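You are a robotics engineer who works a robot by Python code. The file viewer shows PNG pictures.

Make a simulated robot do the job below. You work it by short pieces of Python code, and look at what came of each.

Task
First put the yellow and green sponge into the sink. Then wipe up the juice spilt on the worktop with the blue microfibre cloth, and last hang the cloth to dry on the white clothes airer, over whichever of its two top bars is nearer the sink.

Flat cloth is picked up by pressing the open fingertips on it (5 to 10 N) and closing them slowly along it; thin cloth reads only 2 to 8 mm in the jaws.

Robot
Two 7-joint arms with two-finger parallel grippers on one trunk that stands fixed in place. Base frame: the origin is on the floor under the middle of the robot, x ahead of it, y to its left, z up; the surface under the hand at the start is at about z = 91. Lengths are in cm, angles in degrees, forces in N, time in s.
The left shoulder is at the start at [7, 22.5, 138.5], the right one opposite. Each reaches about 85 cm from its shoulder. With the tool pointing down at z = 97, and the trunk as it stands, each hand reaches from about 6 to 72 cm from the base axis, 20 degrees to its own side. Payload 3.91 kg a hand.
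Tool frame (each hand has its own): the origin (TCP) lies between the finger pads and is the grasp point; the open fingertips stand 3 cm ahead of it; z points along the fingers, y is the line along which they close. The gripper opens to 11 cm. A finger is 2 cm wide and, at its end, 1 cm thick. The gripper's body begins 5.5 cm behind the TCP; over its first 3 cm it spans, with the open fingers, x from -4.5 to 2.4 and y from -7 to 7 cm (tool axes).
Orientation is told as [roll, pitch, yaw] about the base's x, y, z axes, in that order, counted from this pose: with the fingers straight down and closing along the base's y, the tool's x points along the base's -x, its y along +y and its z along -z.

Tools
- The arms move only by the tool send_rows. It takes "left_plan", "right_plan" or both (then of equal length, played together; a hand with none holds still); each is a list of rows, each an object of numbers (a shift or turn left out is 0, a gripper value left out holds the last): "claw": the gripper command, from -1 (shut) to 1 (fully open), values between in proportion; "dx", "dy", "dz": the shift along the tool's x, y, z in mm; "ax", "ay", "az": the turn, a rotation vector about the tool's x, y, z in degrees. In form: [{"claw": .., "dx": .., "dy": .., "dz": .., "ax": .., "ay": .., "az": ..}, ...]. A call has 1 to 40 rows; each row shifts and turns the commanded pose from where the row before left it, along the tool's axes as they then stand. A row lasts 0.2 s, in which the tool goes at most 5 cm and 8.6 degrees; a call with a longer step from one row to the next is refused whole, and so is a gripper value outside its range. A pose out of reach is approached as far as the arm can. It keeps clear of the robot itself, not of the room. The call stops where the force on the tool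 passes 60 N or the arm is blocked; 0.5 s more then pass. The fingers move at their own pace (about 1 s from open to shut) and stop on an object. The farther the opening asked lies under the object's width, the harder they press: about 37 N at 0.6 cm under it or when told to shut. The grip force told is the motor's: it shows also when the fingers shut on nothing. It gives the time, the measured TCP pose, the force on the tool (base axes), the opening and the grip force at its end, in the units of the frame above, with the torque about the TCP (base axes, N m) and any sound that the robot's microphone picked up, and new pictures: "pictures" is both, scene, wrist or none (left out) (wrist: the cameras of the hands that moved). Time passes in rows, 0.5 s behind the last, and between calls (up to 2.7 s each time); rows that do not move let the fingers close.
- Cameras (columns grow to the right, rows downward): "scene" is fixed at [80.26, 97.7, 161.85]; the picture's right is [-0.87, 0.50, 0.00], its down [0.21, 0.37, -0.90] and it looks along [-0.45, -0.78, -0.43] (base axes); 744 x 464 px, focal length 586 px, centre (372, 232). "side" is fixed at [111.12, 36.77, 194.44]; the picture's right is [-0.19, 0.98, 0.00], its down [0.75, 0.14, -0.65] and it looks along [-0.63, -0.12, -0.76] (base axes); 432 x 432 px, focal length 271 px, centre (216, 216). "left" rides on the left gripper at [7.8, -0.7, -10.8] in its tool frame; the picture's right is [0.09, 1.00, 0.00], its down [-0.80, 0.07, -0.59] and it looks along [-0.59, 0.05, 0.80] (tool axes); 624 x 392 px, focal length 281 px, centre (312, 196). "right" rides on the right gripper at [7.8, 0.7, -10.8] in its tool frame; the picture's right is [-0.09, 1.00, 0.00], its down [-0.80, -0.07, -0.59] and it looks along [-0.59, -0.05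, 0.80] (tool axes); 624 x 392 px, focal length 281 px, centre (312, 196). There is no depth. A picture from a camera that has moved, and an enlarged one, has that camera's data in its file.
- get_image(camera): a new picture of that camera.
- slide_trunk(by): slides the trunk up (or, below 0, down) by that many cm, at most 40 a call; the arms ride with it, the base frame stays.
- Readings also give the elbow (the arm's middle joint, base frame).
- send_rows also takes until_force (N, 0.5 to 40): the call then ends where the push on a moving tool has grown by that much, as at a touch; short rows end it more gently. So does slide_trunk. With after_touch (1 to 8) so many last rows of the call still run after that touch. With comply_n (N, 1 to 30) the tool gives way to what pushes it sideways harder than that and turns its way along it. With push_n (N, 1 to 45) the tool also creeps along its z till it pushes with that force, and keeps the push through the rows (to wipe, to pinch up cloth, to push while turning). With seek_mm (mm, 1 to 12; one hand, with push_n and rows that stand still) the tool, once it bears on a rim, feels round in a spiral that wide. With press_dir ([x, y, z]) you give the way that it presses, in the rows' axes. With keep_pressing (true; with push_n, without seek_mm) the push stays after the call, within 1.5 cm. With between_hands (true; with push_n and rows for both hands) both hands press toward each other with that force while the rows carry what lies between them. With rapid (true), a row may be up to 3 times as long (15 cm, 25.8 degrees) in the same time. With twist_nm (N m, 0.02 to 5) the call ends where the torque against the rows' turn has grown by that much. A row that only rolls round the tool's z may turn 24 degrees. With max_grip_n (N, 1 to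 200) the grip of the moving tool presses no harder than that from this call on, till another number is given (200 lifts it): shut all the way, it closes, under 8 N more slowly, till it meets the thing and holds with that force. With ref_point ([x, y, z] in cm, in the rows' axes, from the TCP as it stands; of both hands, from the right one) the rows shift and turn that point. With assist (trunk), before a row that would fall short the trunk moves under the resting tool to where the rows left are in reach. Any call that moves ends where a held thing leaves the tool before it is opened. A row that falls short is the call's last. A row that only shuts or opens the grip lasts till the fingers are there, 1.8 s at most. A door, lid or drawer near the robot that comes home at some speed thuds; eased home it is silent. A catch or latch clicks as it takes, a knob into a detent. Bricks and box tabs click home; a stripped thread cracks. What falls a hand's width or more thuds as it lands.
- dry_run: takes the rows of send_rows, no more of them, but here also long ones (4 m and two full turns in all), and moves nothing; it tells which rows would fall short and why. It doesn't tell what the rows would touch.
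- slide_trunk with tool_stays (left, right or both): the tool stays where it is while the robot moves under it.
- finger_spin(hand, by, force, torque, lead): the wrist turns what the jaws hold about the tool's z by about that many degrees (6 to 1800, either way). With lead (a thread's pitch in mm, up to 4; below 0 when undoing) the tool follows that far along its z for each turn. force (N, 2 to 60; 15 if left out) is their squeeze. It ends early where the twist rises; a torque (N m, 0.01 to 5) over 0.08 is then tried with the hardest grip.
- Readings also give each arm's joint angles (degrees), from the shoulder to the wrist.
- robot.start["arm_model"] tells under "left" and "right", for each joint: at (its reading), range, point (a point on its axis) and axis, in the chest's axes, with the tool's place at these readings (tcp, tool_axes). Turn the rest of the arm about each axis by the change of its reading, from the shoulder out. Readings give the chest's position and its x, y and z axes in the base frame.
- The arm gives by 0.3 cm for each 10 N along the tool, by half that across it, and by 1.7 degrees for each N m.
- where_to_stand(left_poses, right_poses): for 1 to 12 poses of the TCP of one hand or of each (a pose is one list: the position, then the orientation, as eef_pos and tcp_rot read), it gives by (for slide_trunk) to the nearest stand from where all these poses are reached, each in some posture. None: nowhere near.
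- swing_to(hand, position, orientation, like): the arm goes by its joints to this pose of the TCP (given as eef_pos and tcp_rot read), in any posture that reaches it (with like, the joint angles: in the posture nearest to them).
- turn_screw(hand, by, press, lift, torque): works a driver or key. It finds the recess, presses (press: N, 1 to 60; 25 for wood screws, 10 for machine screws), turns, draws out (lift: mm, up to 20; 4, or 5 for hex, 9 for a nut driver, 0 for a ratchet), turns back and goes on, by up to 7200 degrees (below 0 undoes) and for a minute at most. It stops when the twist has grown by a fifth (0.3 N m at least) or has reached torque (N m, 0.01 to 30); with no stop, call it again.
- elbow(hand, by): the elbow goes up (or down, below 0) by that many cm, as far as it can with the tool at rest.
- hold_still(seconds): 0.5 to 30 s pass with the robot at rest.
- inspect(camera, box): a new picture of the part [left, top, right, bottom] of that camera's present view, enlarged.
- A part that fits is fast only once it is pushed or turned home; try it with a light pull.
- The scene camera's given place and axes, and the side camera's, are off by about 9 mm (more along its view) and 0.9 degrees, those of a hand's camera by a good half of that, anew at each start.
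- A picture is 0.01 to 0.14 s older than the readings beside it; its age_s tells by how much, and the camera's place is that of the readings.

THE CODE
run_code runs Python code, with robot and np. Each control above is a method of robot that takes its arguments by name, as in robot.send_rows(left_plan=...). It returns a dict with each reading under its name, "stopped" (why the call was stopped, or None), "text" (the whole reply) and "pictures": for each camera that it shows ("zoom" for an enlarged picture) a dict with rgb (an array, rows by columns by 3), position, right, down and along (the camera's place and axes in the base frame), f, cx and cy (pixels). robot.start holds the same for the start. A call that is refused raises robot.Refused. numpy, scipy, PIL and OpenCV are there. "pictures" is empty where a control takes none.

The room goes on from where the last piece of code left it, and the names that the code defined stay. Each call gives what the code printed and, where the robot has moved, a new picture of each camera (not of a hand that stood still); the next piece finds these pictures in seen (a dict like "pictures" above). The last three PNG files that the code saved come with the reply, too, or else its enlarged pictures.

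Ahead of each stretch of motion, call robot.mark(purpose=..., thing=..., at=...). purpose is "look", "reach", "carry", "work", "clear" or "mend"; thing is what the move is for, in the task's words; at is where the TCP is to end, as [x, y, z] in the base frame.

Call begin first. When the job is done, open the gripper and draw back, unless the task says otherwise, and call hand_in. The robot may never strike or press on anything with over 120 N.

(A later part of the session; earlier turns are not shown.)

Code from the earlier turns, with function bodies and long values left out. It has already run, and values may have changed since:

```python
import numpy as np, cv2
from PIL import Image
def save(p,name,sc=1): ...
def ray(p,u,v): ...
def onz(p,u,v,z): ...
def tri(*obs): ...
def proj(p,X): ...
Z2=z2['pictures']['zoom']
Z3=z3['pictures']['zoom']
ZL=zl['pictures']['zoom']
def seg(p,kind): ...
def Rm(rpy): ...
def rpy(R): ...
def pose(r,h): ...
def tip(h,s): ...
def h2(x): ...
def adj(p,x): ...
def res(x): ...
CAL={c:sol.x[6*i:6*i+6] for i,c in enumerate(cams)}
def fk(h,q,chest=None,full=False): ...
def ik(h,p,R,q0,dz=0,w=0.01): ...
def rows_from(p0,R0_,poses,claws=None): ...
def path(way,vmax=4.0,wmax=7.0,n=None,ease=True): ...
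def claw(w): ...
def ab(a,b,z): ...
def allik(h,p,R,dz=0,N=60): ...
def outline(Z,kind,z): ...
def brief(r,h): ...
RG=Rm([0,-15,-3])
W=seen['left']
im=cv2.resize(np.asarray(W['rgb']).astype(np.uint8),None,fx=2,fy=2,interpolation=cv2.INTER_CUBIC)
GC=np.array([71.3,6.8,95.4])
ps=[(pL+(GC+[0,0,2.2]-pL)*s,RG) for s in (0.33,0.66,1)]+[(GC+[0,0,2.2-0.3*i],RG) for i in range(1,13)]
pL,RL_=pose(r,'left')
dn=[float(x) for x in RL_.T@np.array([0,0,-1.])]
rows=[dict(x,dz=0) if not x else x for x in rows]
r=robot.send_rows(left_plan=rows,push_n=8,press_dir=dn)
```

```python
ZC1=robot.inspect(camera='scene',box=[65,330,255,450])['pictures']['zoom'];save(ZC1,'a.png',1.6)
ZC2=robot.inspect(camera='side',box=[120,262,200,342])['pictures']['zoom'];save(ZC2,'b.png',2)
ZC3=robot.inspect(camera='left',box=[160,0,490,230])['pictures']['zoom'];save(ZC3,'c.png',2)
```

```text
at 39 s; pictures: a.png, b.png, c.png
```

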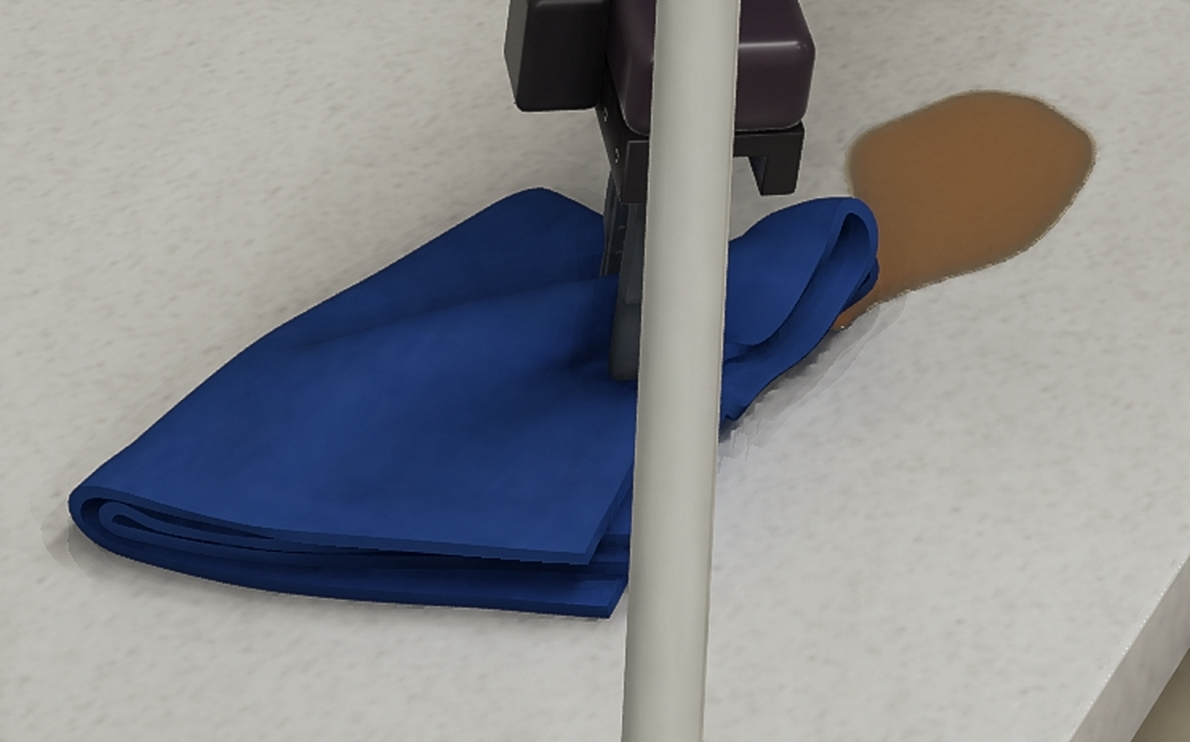

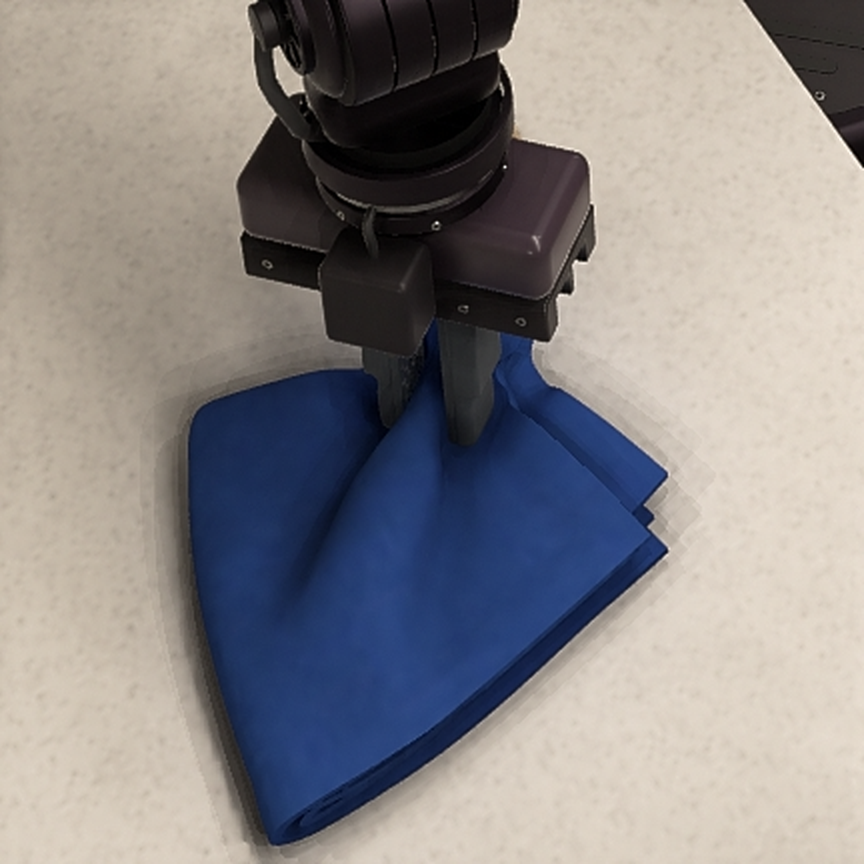

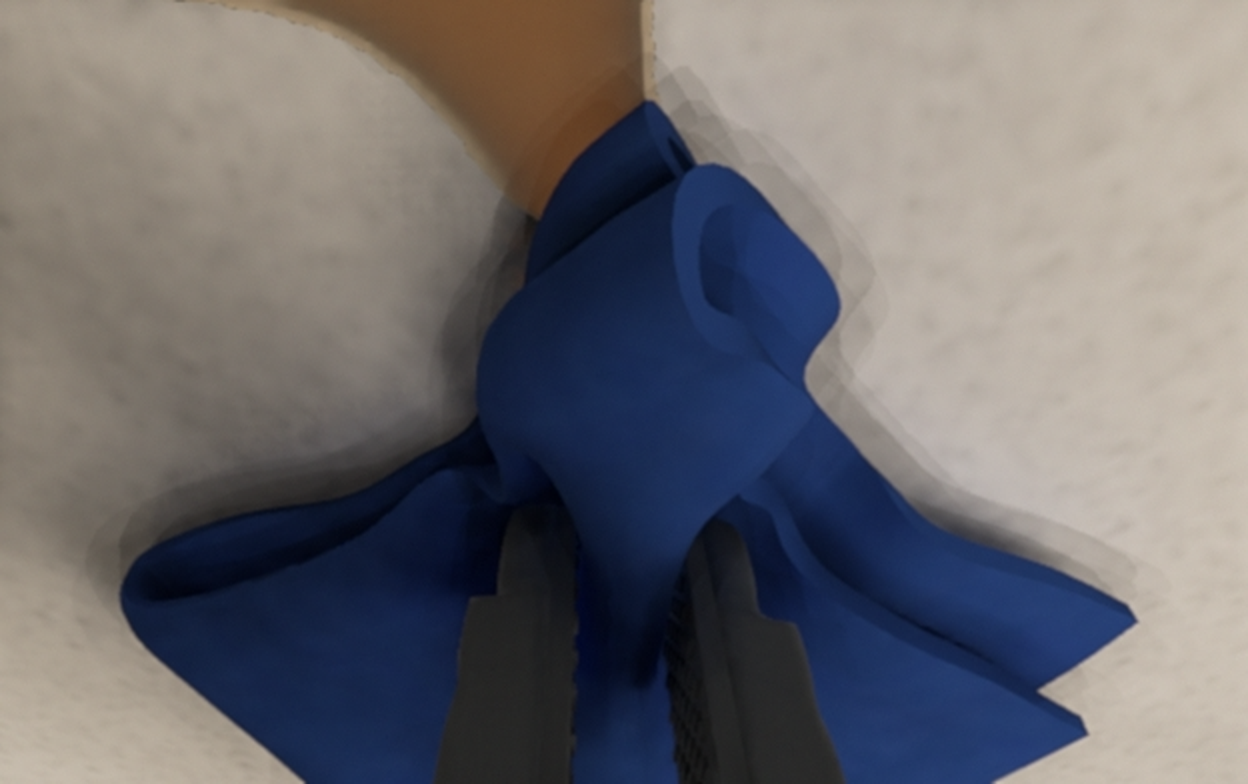

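```python
pL,RL_=pose(r,'left')
dn=[float(x) for x in RL_.T@np.array([0,0,-1.])]
z=pL[2]
way=[(pL,RL_),(np.array([67,3.6,z]),RL_),(np.array([61,2.2,z]),RL_),(np.array([55,2.0,z]),RL_)]
ps=path(way,vmax=0.7)
rows=rows_from(pL,RL_,ps);print(len(rows),robot.dry_run(left_plan=rows)['text'])
robot.mark(purpose='work',thing='juice spilt on the worktop',at=[55,2,float(z)])
r=robot.send_rows(left_plan=rows,push_n=5,press_dir=dn);brief(r,'left')
def looks():
    save(robot.inspect(camera='scene',box=[120,300,320,430])['pictures']['zoom'],'a.png',1.6)
    save(robot.inspect(camera='side',box=[115,235,205,325])['pictures']['zoom'],'b.png',2)
looks()
```

```text
28 every row is in reach
t 45.1 stopped None pos [55.07, 2.08, 95.31] rot [0.2, -15.4, -3.0] F [1.9, 0.6, 5.5] M [0.01, -0.1, 0.07] w 1.47 gf 32.9 q [105.6, 13.4, -109.9, 87.2, -69.5, 1.0, 161.1] elb [35.88, 27.4, 127.81]
at 45 s; pictures: scene, left, side, a.png, b.png
```

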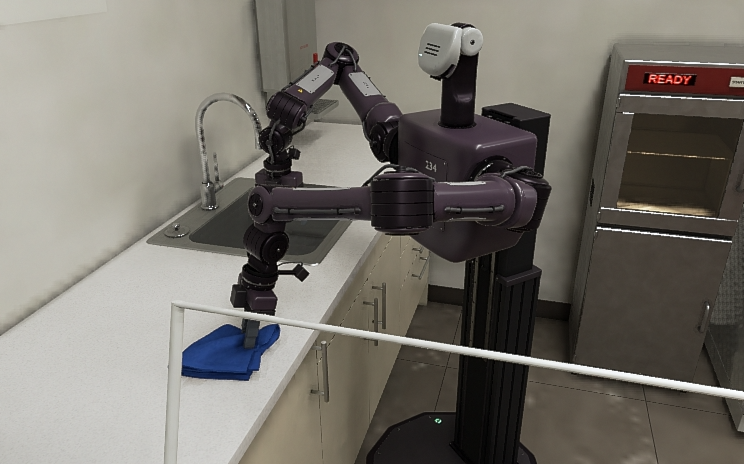

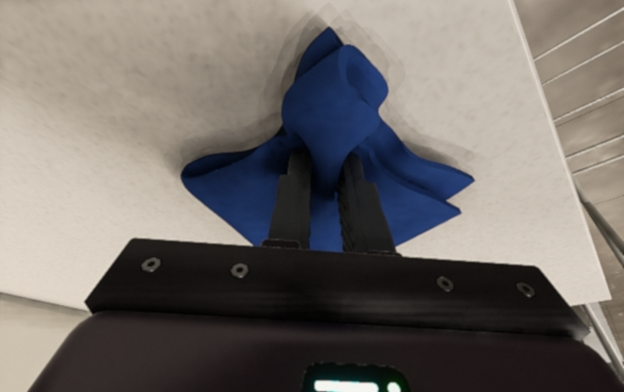

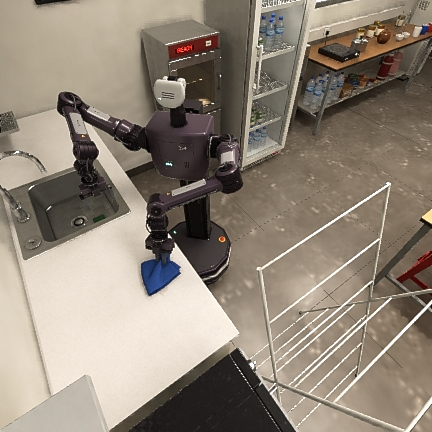

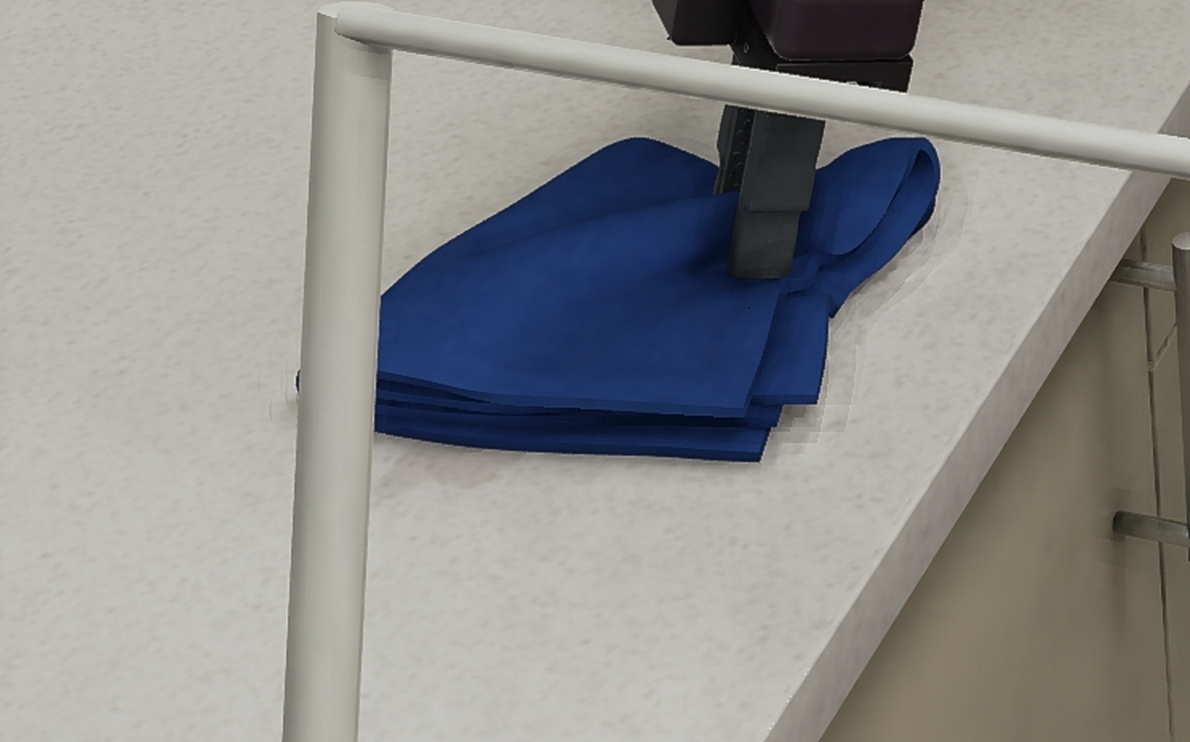

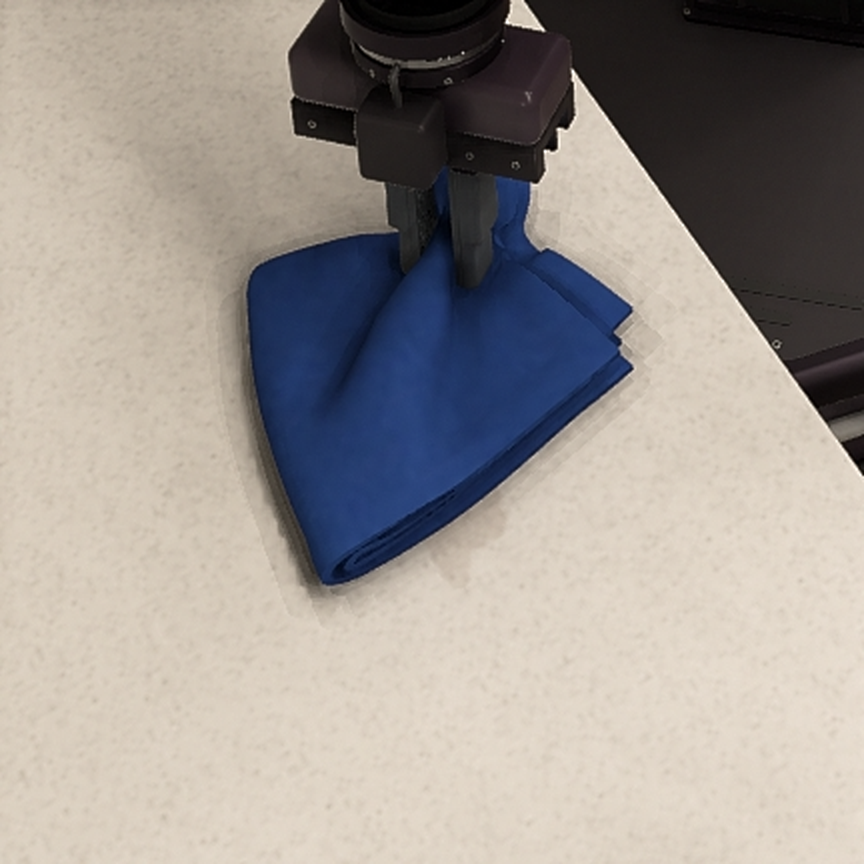

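```python
pL,RL_=pose(r,'left');z=pL[2]
def Rw(yaw): return Rm([0,-15,yaw])
pts=[(57.5,-1.0,-3),(64,-1.0,-3),(68,2.2,-3),(70,6,-3),(67.5,8.2,-3),(61,7.4,-3),(57,5.2,-3),(60,4.6,-3),(66.5,5.0,-3),(65,2.0,-3),(60,1.0,-4),(58.5,-4,-8),(57,-12,-14)]
way=[(pL,RL_)]+[(np.array([x,y,z]),Rw(w)) for x,y,w in pts]
ps=path(way,vmax=1.3);rows=rows_from(pL,RL_,ps);print(len(rows))
coarse=rows_from(pL,RL_,ps[1::2]+[ps[-1]]);d=robot.dry_run(left_plan=coarse)['text'];print(d)
if 'every row' in d:
    robot.mark(purpose='work',thing='juice spilt on the worktop',at=[57,-12,float(z)])
    dn=[float(x) for x in RL_.T@np.array([0,0,-1.])]
    k=min(range(len(ps)-40,40),key=lambda i:np.linalg.norm(ps[i][0][:2]-[57,5.2]))+1
    r=robot.send_rows(left_plan=rows[:k],push_n=6,press_dir=dn);brief(r,'left')
    if r['stopped'] is None:
        r=robot.send_rows(left_plan=rows[k:],push_n=6,press_dir=dn);brief(r,'left')
    looks()
```

```text
54
every row is in reach
t 51.1 stopped None pos [57.19, 5.55, 95.26] rot [0.2, -15.0, -2.8] F [2.7, 1.8, 5.6] M [0.09, -0.1, 0.04] w 1.47 gf 33.5 q [102.1, 18.5, -106.1, 84.2, -72.2, -1.0, 153.2] elb [35.56, 30.19, 126.02]
t 56.9 stopped None pos [56.87, -11.76, 95.35] rot [0.3, -15.2, -13.6] F [-0.3, 1.9, 6.5] M [0.11, 0.01, 0.29] w 1.44 gf 33.0 q [97.7, -11.4, -102.3, 55.2, -74.0, 1.6, 144.3] elb [35.84, 14.67, 123.98]
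at 57 s; pictures: scene, left, side, a.png, b.png
```

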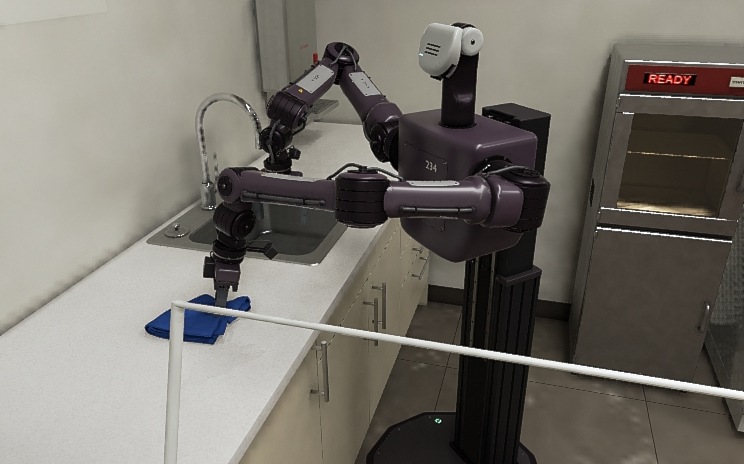

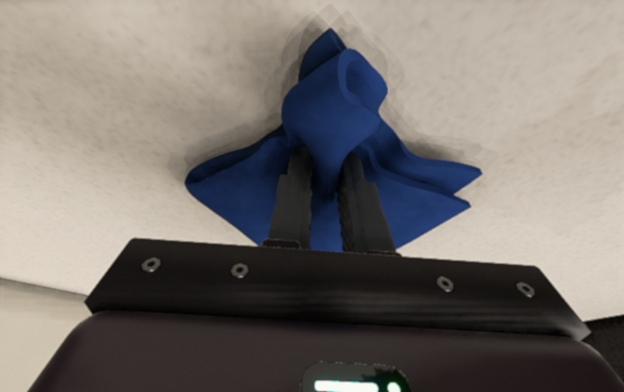

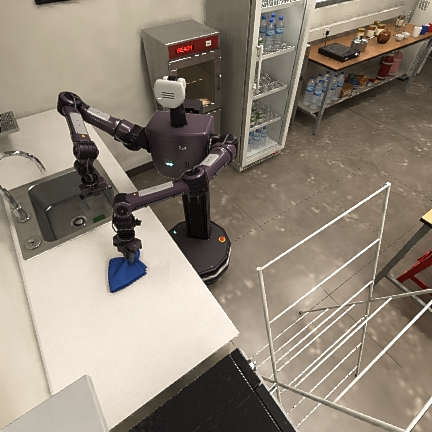

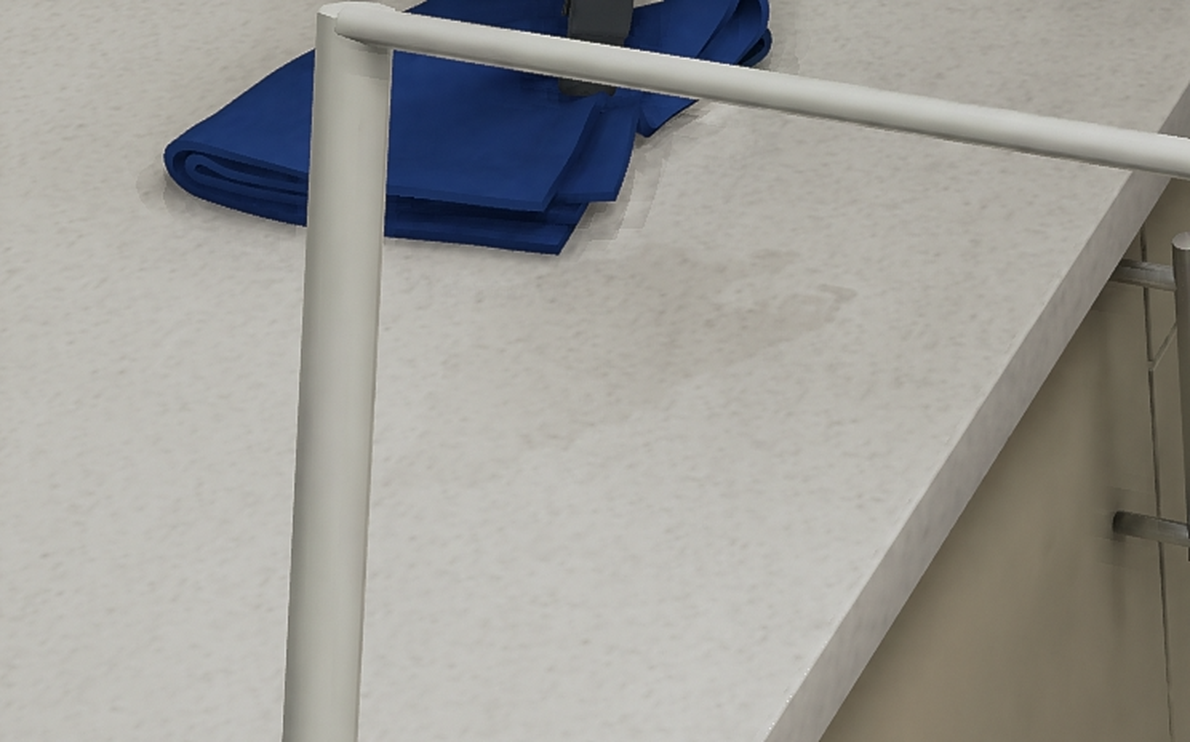

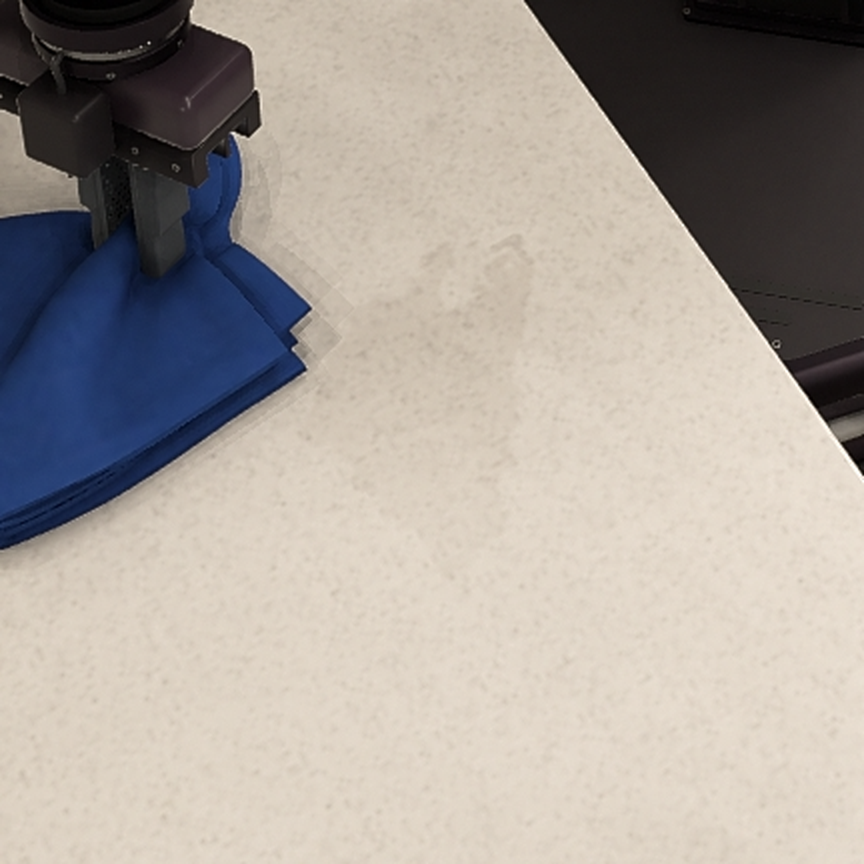

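```python
def topdown(Z,cam,x0=42,x1=80,y0=-18,y1=20,res=0.05):
    Zc=adj(Z,CAL[cam]);xs=np.arange(x0,x1,res);ys=np.arange(y0,y1,res)
    X,Y=np.meshgrid(xs,ys,indexing='ij');rel=np.stack([X,Y,np.full_like(X,91)],-1)-Zc['position']
    zz=rel@Zc['along'];u=Zc['cx']+Zc['f']*(rel@Zc['right'])/zz;v=Zc['cy']+Zc['f']*(rel@Zc['down'])/zz
    return cv2.remap(np.asarray(Z['rgb']).astype(np.float32),u.astype(np.float32),v.astype(np.float32),cv2.INTER_LINEAR)
def filmmap(name,x0=42,x1=80,y0=-18,y1=20):
    outs=[]
    for cam,box in (('side',[105,225,205,325]),('scene',[110,290,330,430])):
        acc=0
        for i in range(2):
            Z=robot.inspect(camera=cam,box=box)['pictures']['zoom'];acc=acc+topdown(Z,cam,x0,x1,y0,y1)/2
        t=cv2.GaussianBlur(acc,(0,0),5);ref=np.median(t[300:700,500:650].reshape(-1,3),0)
        g=np.clip((t/ref-0.85)/0.2*255,0,255).astype(np.uint8).copy()
        for x in range(45,80,5):
            cv2.line(g,(0,int((x-x0)*20)),(12,int((x-x0)*20)),(255,0,0),1);cv2.putText(g,str(x),(14,int((x-x0)*20)+5),0,0.5,(255,0,0),1)
        for y in range(-15,20,5):
            cv2.line(g,(int((y-y0)*20),748),(int((y-y0)*20),760),(255,0,0),1);cv2.putText(g,str(y),(int((y-y0)*20)-8,742),0,0.5,(255,0,0),1)
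        outs.append(g)
        print(cam,[ (p,(t[int((p[0]-x0)*20),int((p[1]-y0)*20)]/ref).round(3).tolist()) for p in ((55,6.5),(58,5),(60,2),(64,4),(68,7),(55,12))])
    Image.fromarray(np.hstack(outs)).save(name)
filmmap('a.png')
```

```text
side [((55, 6.5), [0.9390000104904175, 0.9309999942779541, 0.9190000295639038]), ((58, 5), [0.9139999747276306, 0.902999997138977, 0.8830000162124634]), ((60, 2), [0.9100000262260437, 0.8980000019073486, 0.8790000081062317]), ((64, 4), [0.9580000042915344, 0.949999988079071, 0.9399999976158142]), ((68, 7), [0.9929999709129333, 0.9909999966621399, 0.9879999756813049]), ((55, 12), [0.9629999995231628, 0.9589999914169312, 0.949999988079071])]
scene [((55, 6.5), [0.9369999766349792, 0.9290000200271606, 0.9169999957084656]), ((58, 5), [0.9150000214576721, 0.902999997138977, 0.8849999904632568]), ((60, 2), [0.9049999713897705, 0.8930000066757202, 0.8740000128746033]), ((64, 4), [0.9639999866485596, 0.9570000171661377, 0.9480000138282776]), ((68, 7), [0.9990000128746033, 0.9980000257492065, 0.996999979019165]), ((55, 12), [0.968999981880188, 0.9649999737739563, 0.9559999704360962])]
at 57 s; pictures: a.png
```

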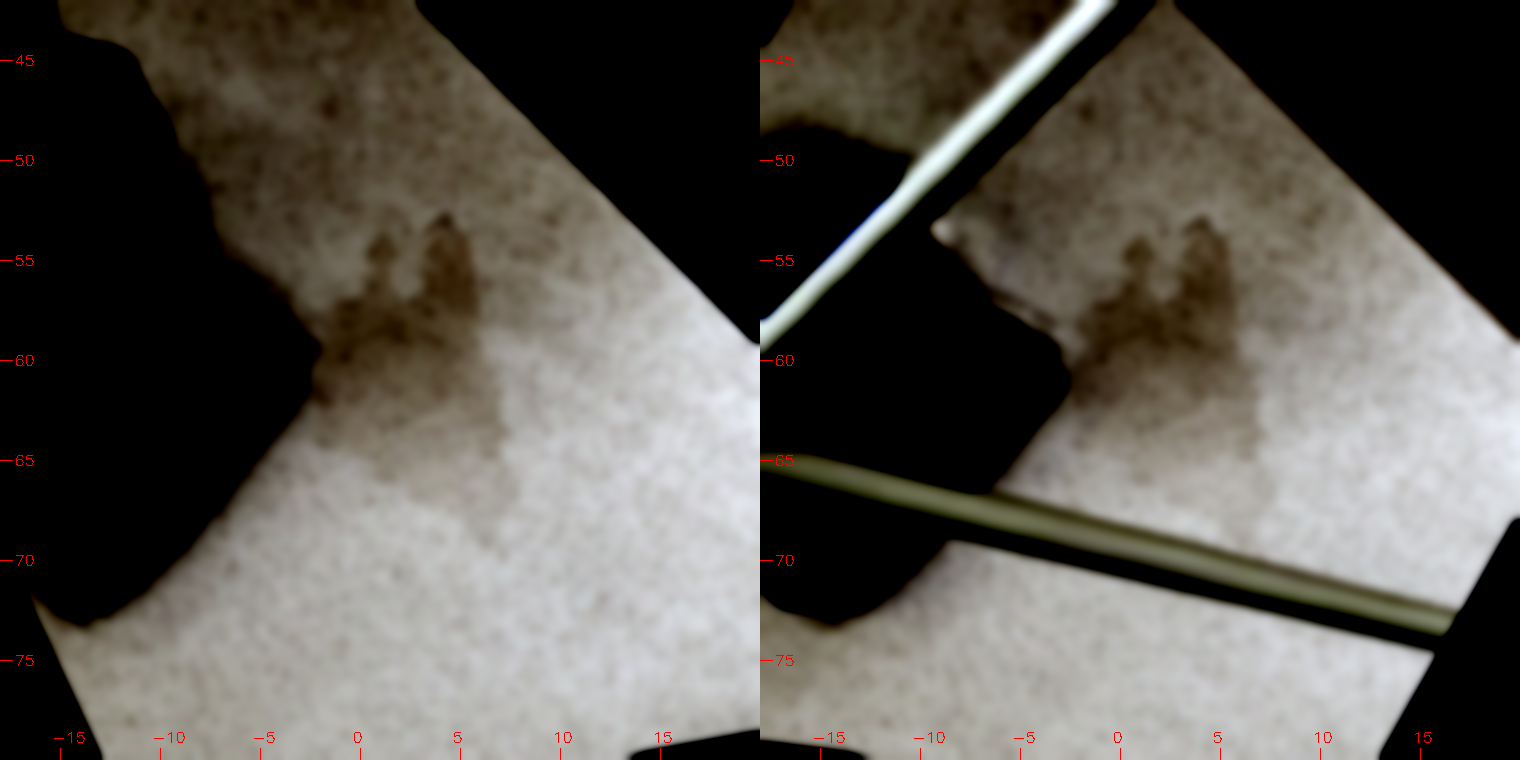

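```python
pL,RL_=pose(r,'left');z=pL[2]
pts=[(53,-6,-14),(51,0,-14),(51.5,4,-14),(56,5,-14),(62,5,-14),(62.5,2.2,-14),(56,1.8,-14),(53,1.2,-14),(55,-1.2,-14),(61,-1.2,-14),(59,2.5,-14),(52,2.5,-14),(50.5,3.5,-14),(54,9,-12),(63,18,-8)]
way=[(pL,RL_)]+[(np.array([x,y,z]),Rw(w)) for x,y,w in pts]
ps=path(way,vmax=1.3);rows=rows_from(pL,RL_,ps);print(len(rows))
coarse=rows_from(pL,RL_,ps[1::2]+[ps[-1]]);d=robot.dry_run(left_plan=coarse)['text'];print(d)
if 'every row' in d:
    robot.mark(purpose='work',thing='juice spilt on the worktop',at=[63,18,float(z)])
    dn=[float(x) for x in RL_.T@np.array([0,0,-1.])]
    k=min(range(len(ps)-40,40),key=lambda i:np.linalg.norm(ps[i][0][:2]-[53,1.2]))+1
    r=robot.send_rows(left_plan=rows[:k],push_n=5,press_dir=dn);brief(r,'left')
    if r['stopped'] is None:
        r=robot.send_rows(left_plan=rows[k:],push_n=5,press_dir=dn);brief(r,'left')
    looks();filmmap('c.png')
```

```text
66
every row is in reach
t 64.3 stopped None pos [53.46, 0.55, 95.25] rot [-0.1, -14.9, -13.9] F [0.6, 2.7, 5.7] M [0.09, -0.04, 0.25] w 1.44 gf 33.1 q [94.5, 16.4, -94.5, 87.8, -78.7, -8.2, 147.1] elb [36.18, 29.48, 122.59]
t 71.2 stopped None pos [63.17, 17.58, 95.37] rot [-0.5, -14.7, -8.7] F [-2.3, -1.8, 5.7] M [-0.02, 0.08, -0.09] w 1.43 gf 32.7 q [92.4, 31.3, -92.9, 71.8, -76.3, -4.8, 121.4] elb [33.46, 36.68, 121.55]
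side [((55, 6.5), [2.946000099182129, 2.7139999866485596, 1.559000015258789]), ((58, 5), [2.867000102996826, 2.638000011444092, 1.5149999856948853]), ((60, 2), [2.9820001125335693, 2.749000072479248, 1.5800000429153442]), ((64, 4), [3.1740000247955322, 2.943000078201294, 1.7050000429153442]), ((68, 7), [3.2260000705718994, 2.993000030517578, 1.7489999532699585]), ((55, 12), [0.5339999794960022, 0.44600000977516174, 0.289000004529953])]
scene [((55, 6.5), [1.6799999475479126, 0.8930000066757202, 0.5249999761581421]), ((58, 5), [1.746999979019165, 0.9359999895095825, 0.5550000071525574]), ((60, 2), [0.48399999737739563, 0.24799999594688416, 0.1550000011920929]), ((64, 4), [5.598999977111816, 3.5369999408721924, 1.7829999923706055]), ((68, 7), [5.136000156402588, 3.249000072479248, 1.6619999408721924]), ((55, 12), [5.9710001945495605, 3.7920000553131104, 1.9290000200271606])]
at 71 s; pictures: scene, left, side, a.png, b.png, c.png
```

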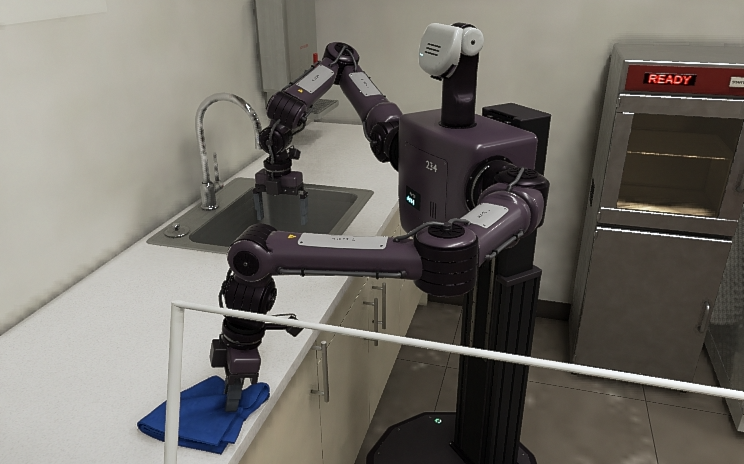

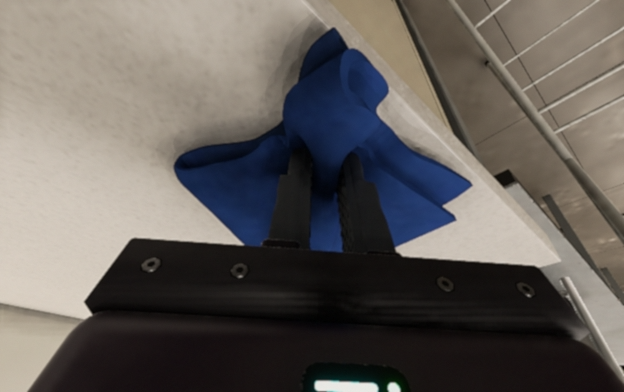

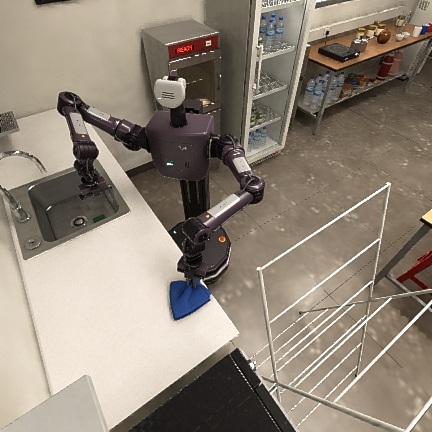

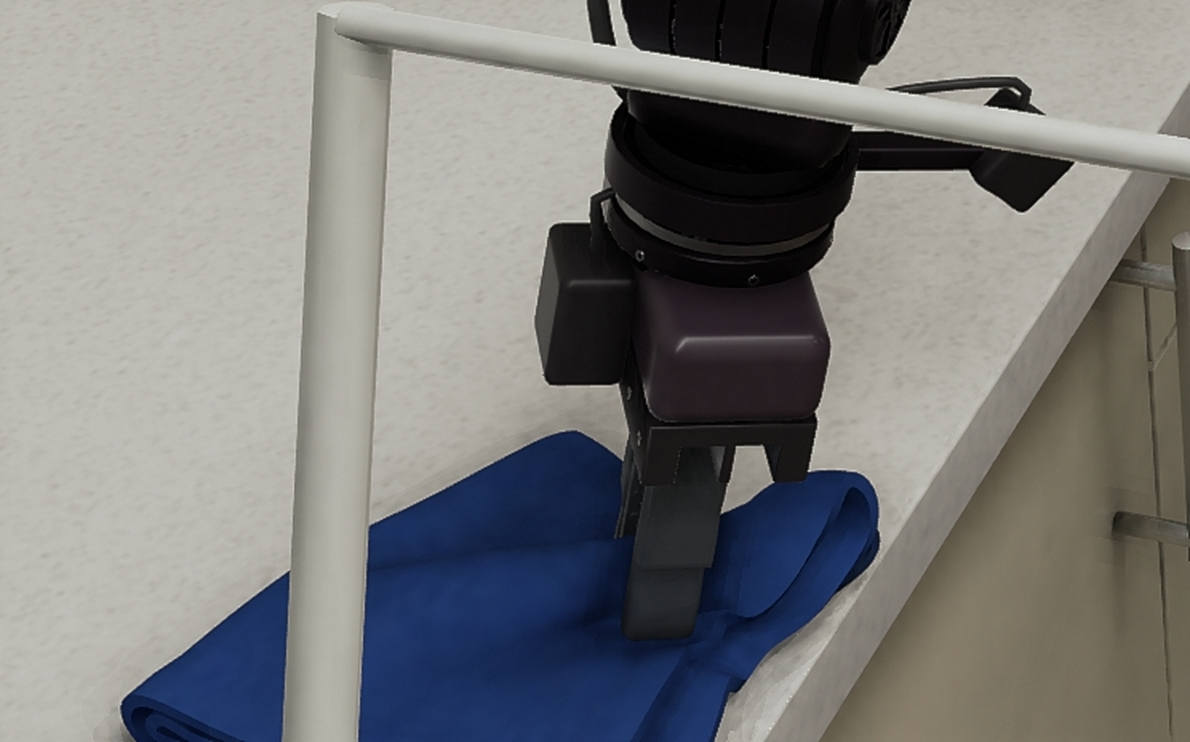

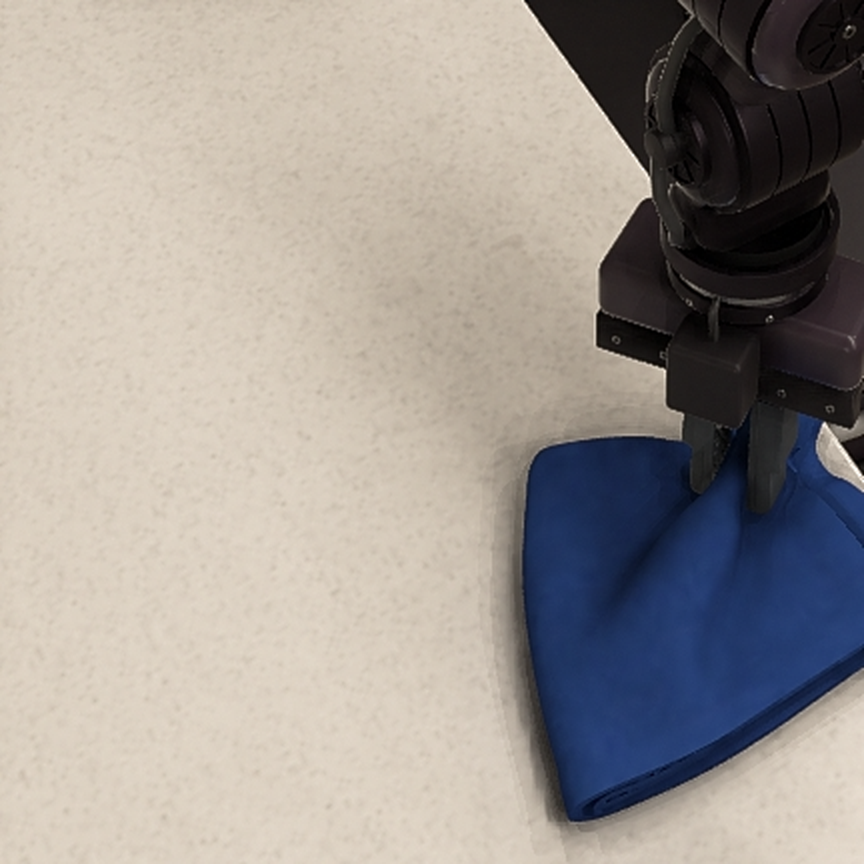

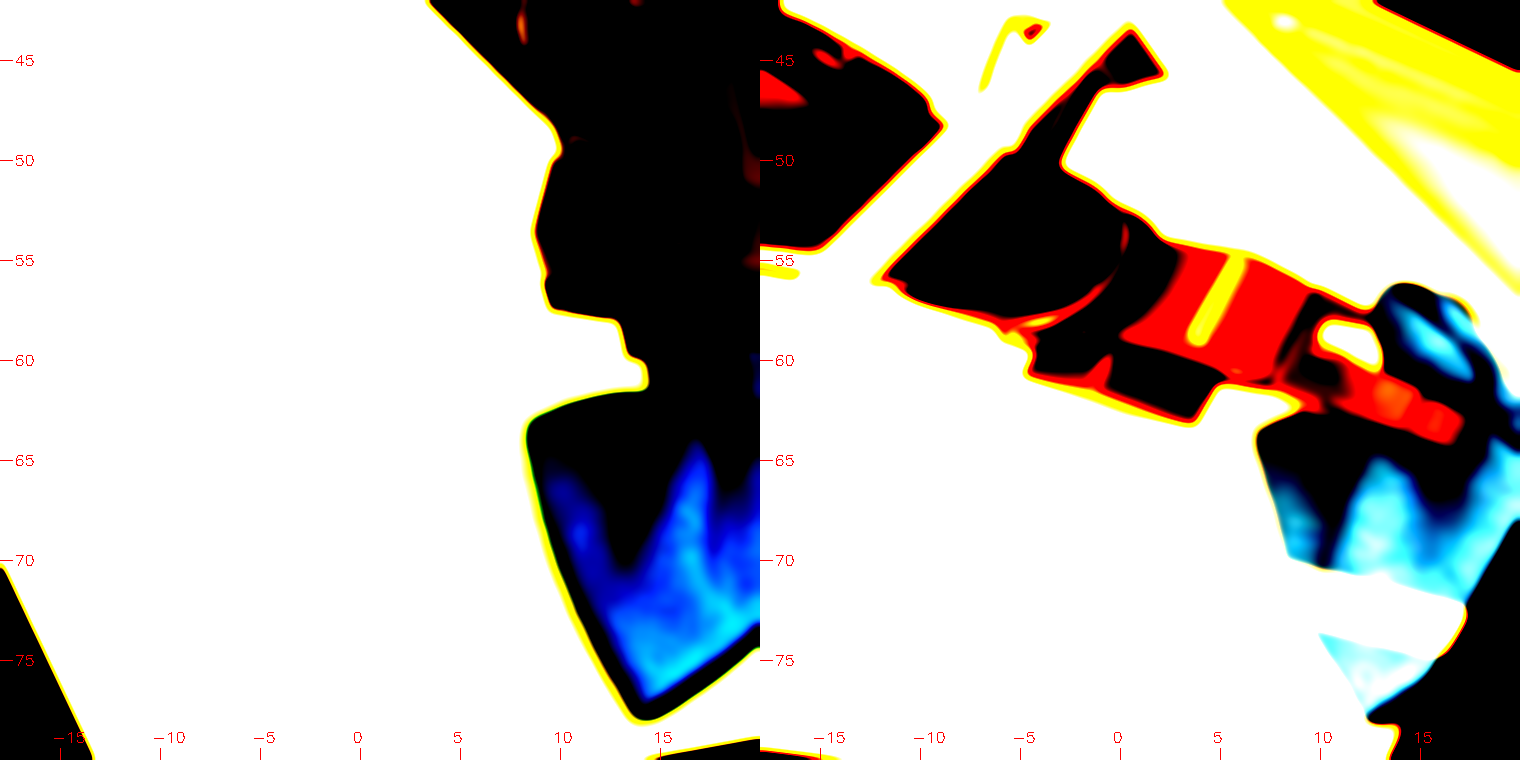

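```python
def filmmap(name,x0=42,x1=80,y0=-18,y1=20,lo=0.82,span=0.25):
    outs=[]
    for cam,box in (('side',[105,225,205,325]),('scene',[110,290,330,430])):
        Z=robot.inspect(camera=cam,box=box)['pictures']['zoom'];acc=topdown(Z,cam,x0,x1,y0,y1)
        t=cv2.GaussianBlur(acc,(0,0),5);ref=np.median(t[560:700,200:400].reshape(-1,3),0)
        g=np.clip((t/ref-lo)/span*255,0,255).astype(np.uint8).copy()
        for x in range(45,80,5):
            cv2.line(g,(0,int((x-x0)*20)),(12,int((x-x0)*20)),(255,0,0),1);cv2.putText(g,str(x),(14,int((x-x0)*20)+5),0,0.5,(255,0,0),1)
        for y in range(-15,20,5):
            cv2.line(g,(int((y-y0)*20),748),(int((y-y0)*20),760),(255,0,0),1);cv2.putText(g,str(y),(int((y-y0)*20)-8,742),0,0.5,(255,0,0),1)
        outs.append(g)
    Image.fromarray(np.hstack(outs)).save(name)
filmmap('a.png',lo=0.72,span=0.35)
ZB=robot.inspect(camera='side',box=[240,165,432,357])['pictures']['zoom'];save(ZB,'b.png',2)
ZB2=robot.inspect(camera='scene',box=[150,200,744,464])['pictures']['zoom'];save(ZB2,'c.png',2)
```

```text
at 71 s; pictures: a.png, b.png, c.png
```

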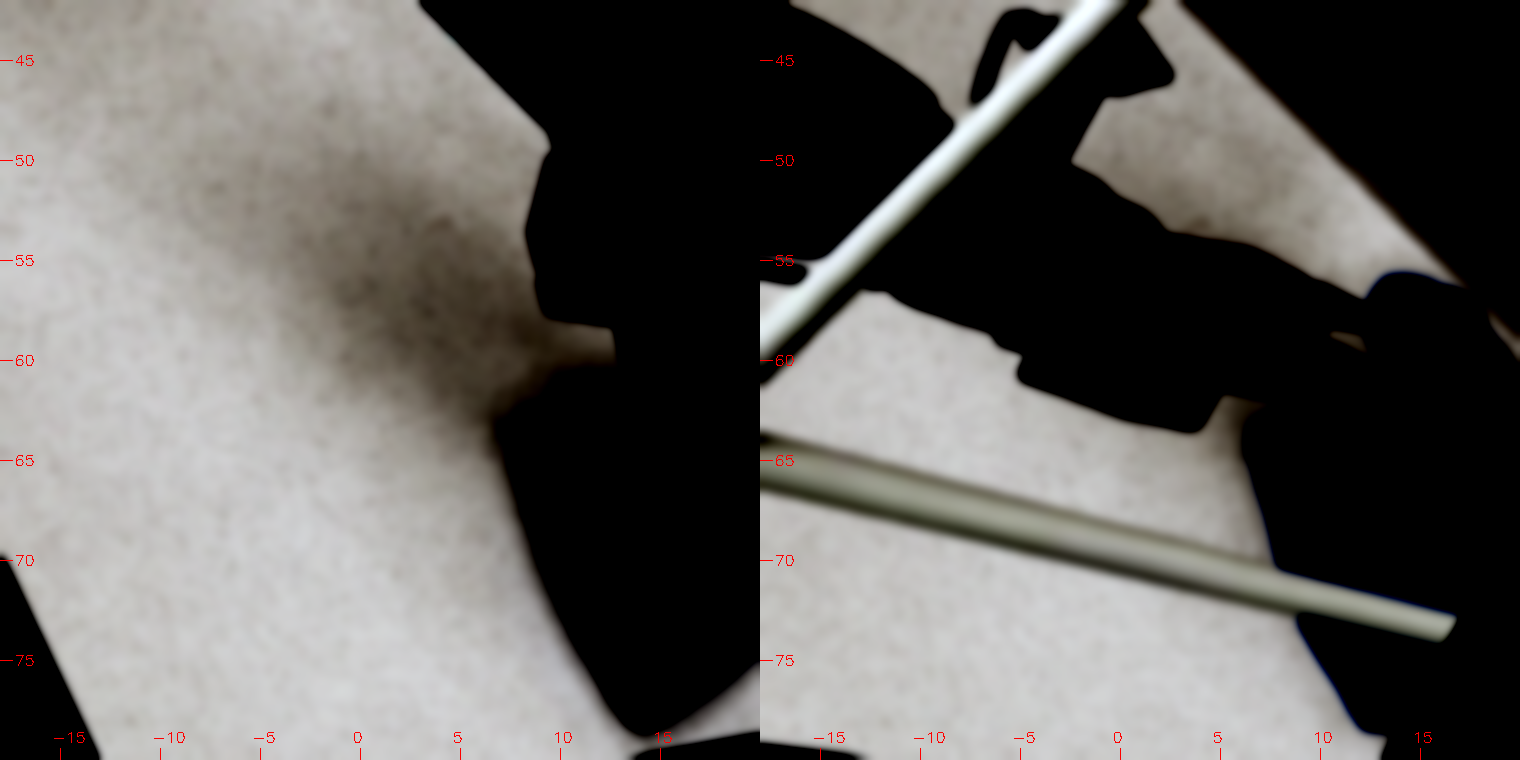

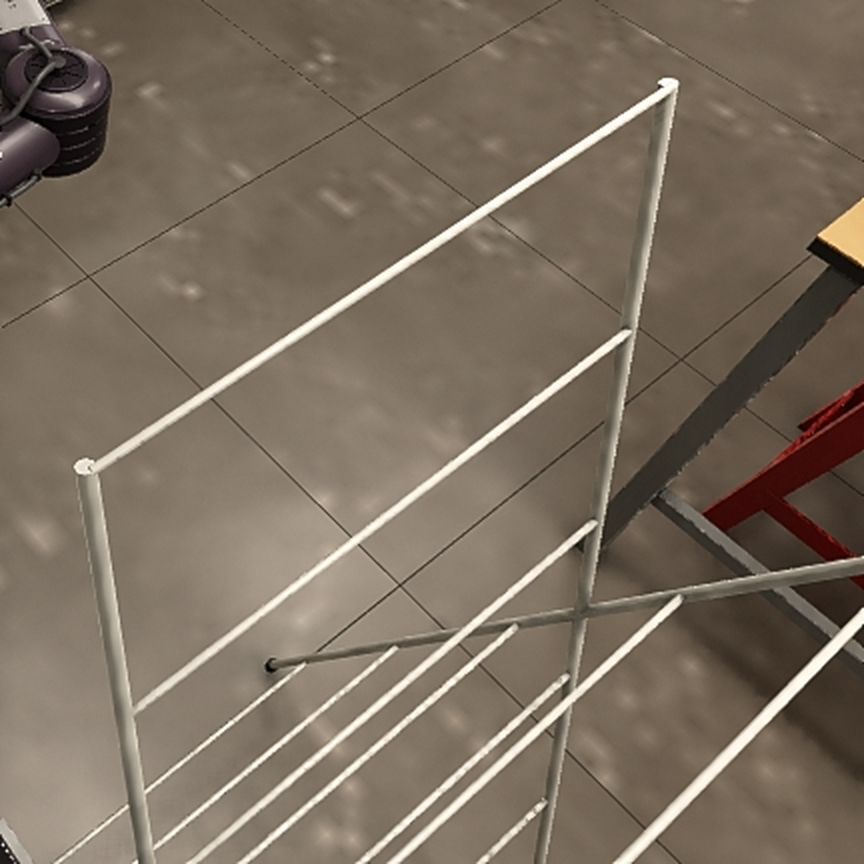

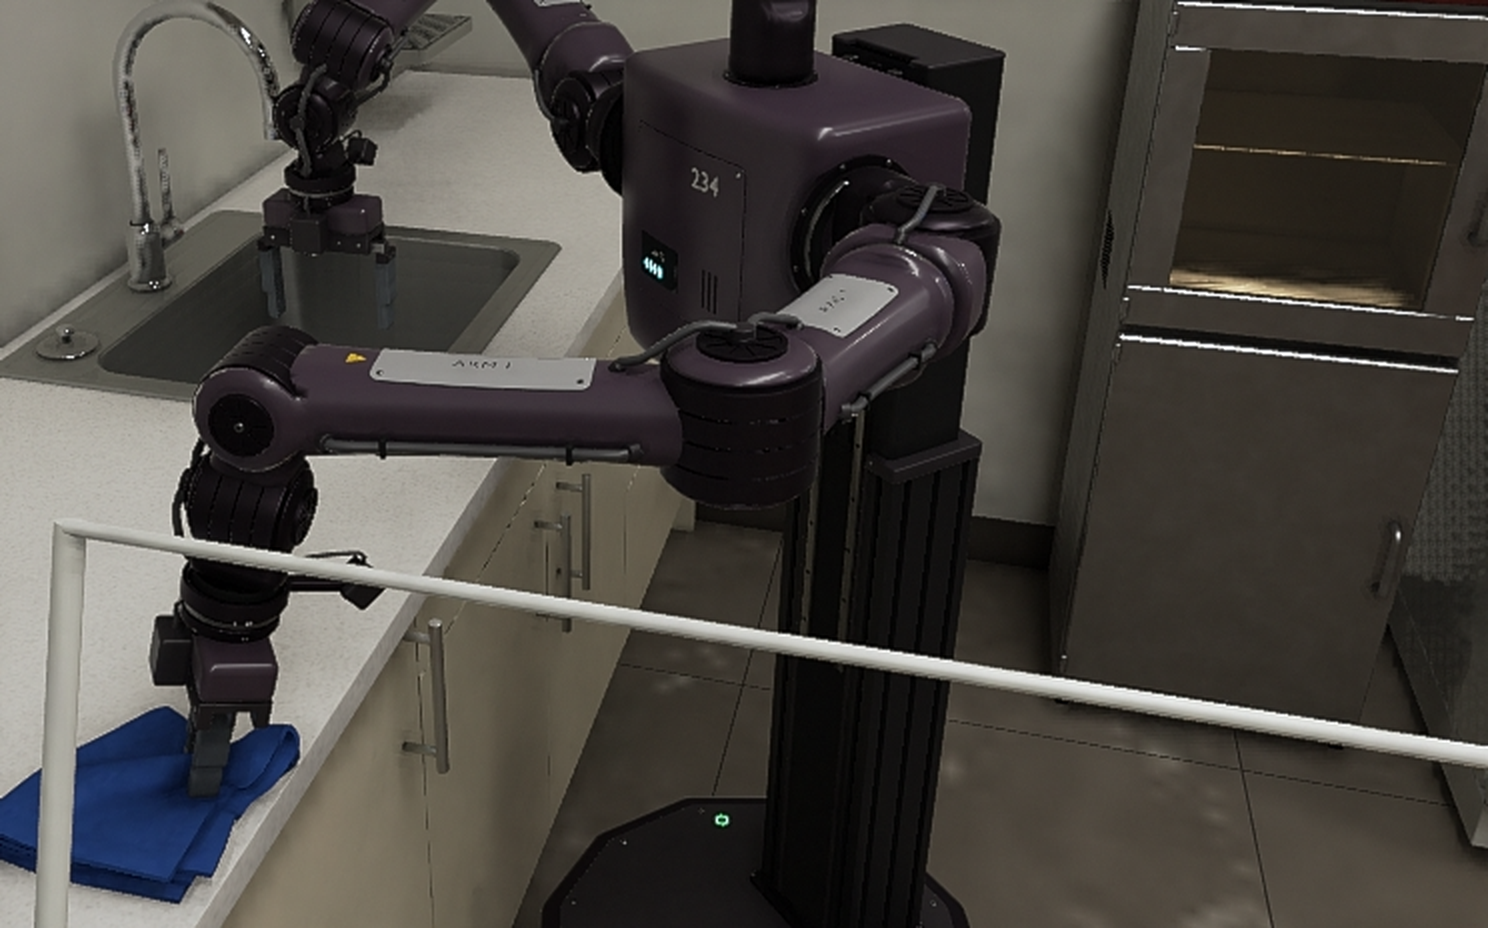

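```python
robot.mark(purpose='carry',thing='blue microfibre cloth',at=[63.2,17.6,117.4])
r=robot.slide_trunk(by=22);brief(r,'left');print(r['trunk travel left (down, up)'],r['chest position'])
filmmap('a.png')
ZH1=robot.inspect(camera='scene',box=[110,220,330,400])['pictures']['zoom'];save(ZH1,'b.png',1.6)
ZH2=robot.inspect(camera='side',box=[135,200,245,310])['pictures']['zoom'];save(ZH2,'c.png',2)
```

```text
t 74.5 stopped None pos [63.29, 17.86, 116.94] rot [-0.3, -14.5, -8.7] F [0.6, -0.8, -0.6] M [-0.01, 0.0, -0.02] w 1.43 gf 32.4 q [92.5, 31.5, -93.4, 72.1, -76.0, -4.9, 121.6] elb [33.71, 36.57, 143.31]
[-92.0, 2.0] [0.57, -0.1, 142.33]
at 76 s; pictures: scene, right, left, side, a.png, b.png, c.png
```

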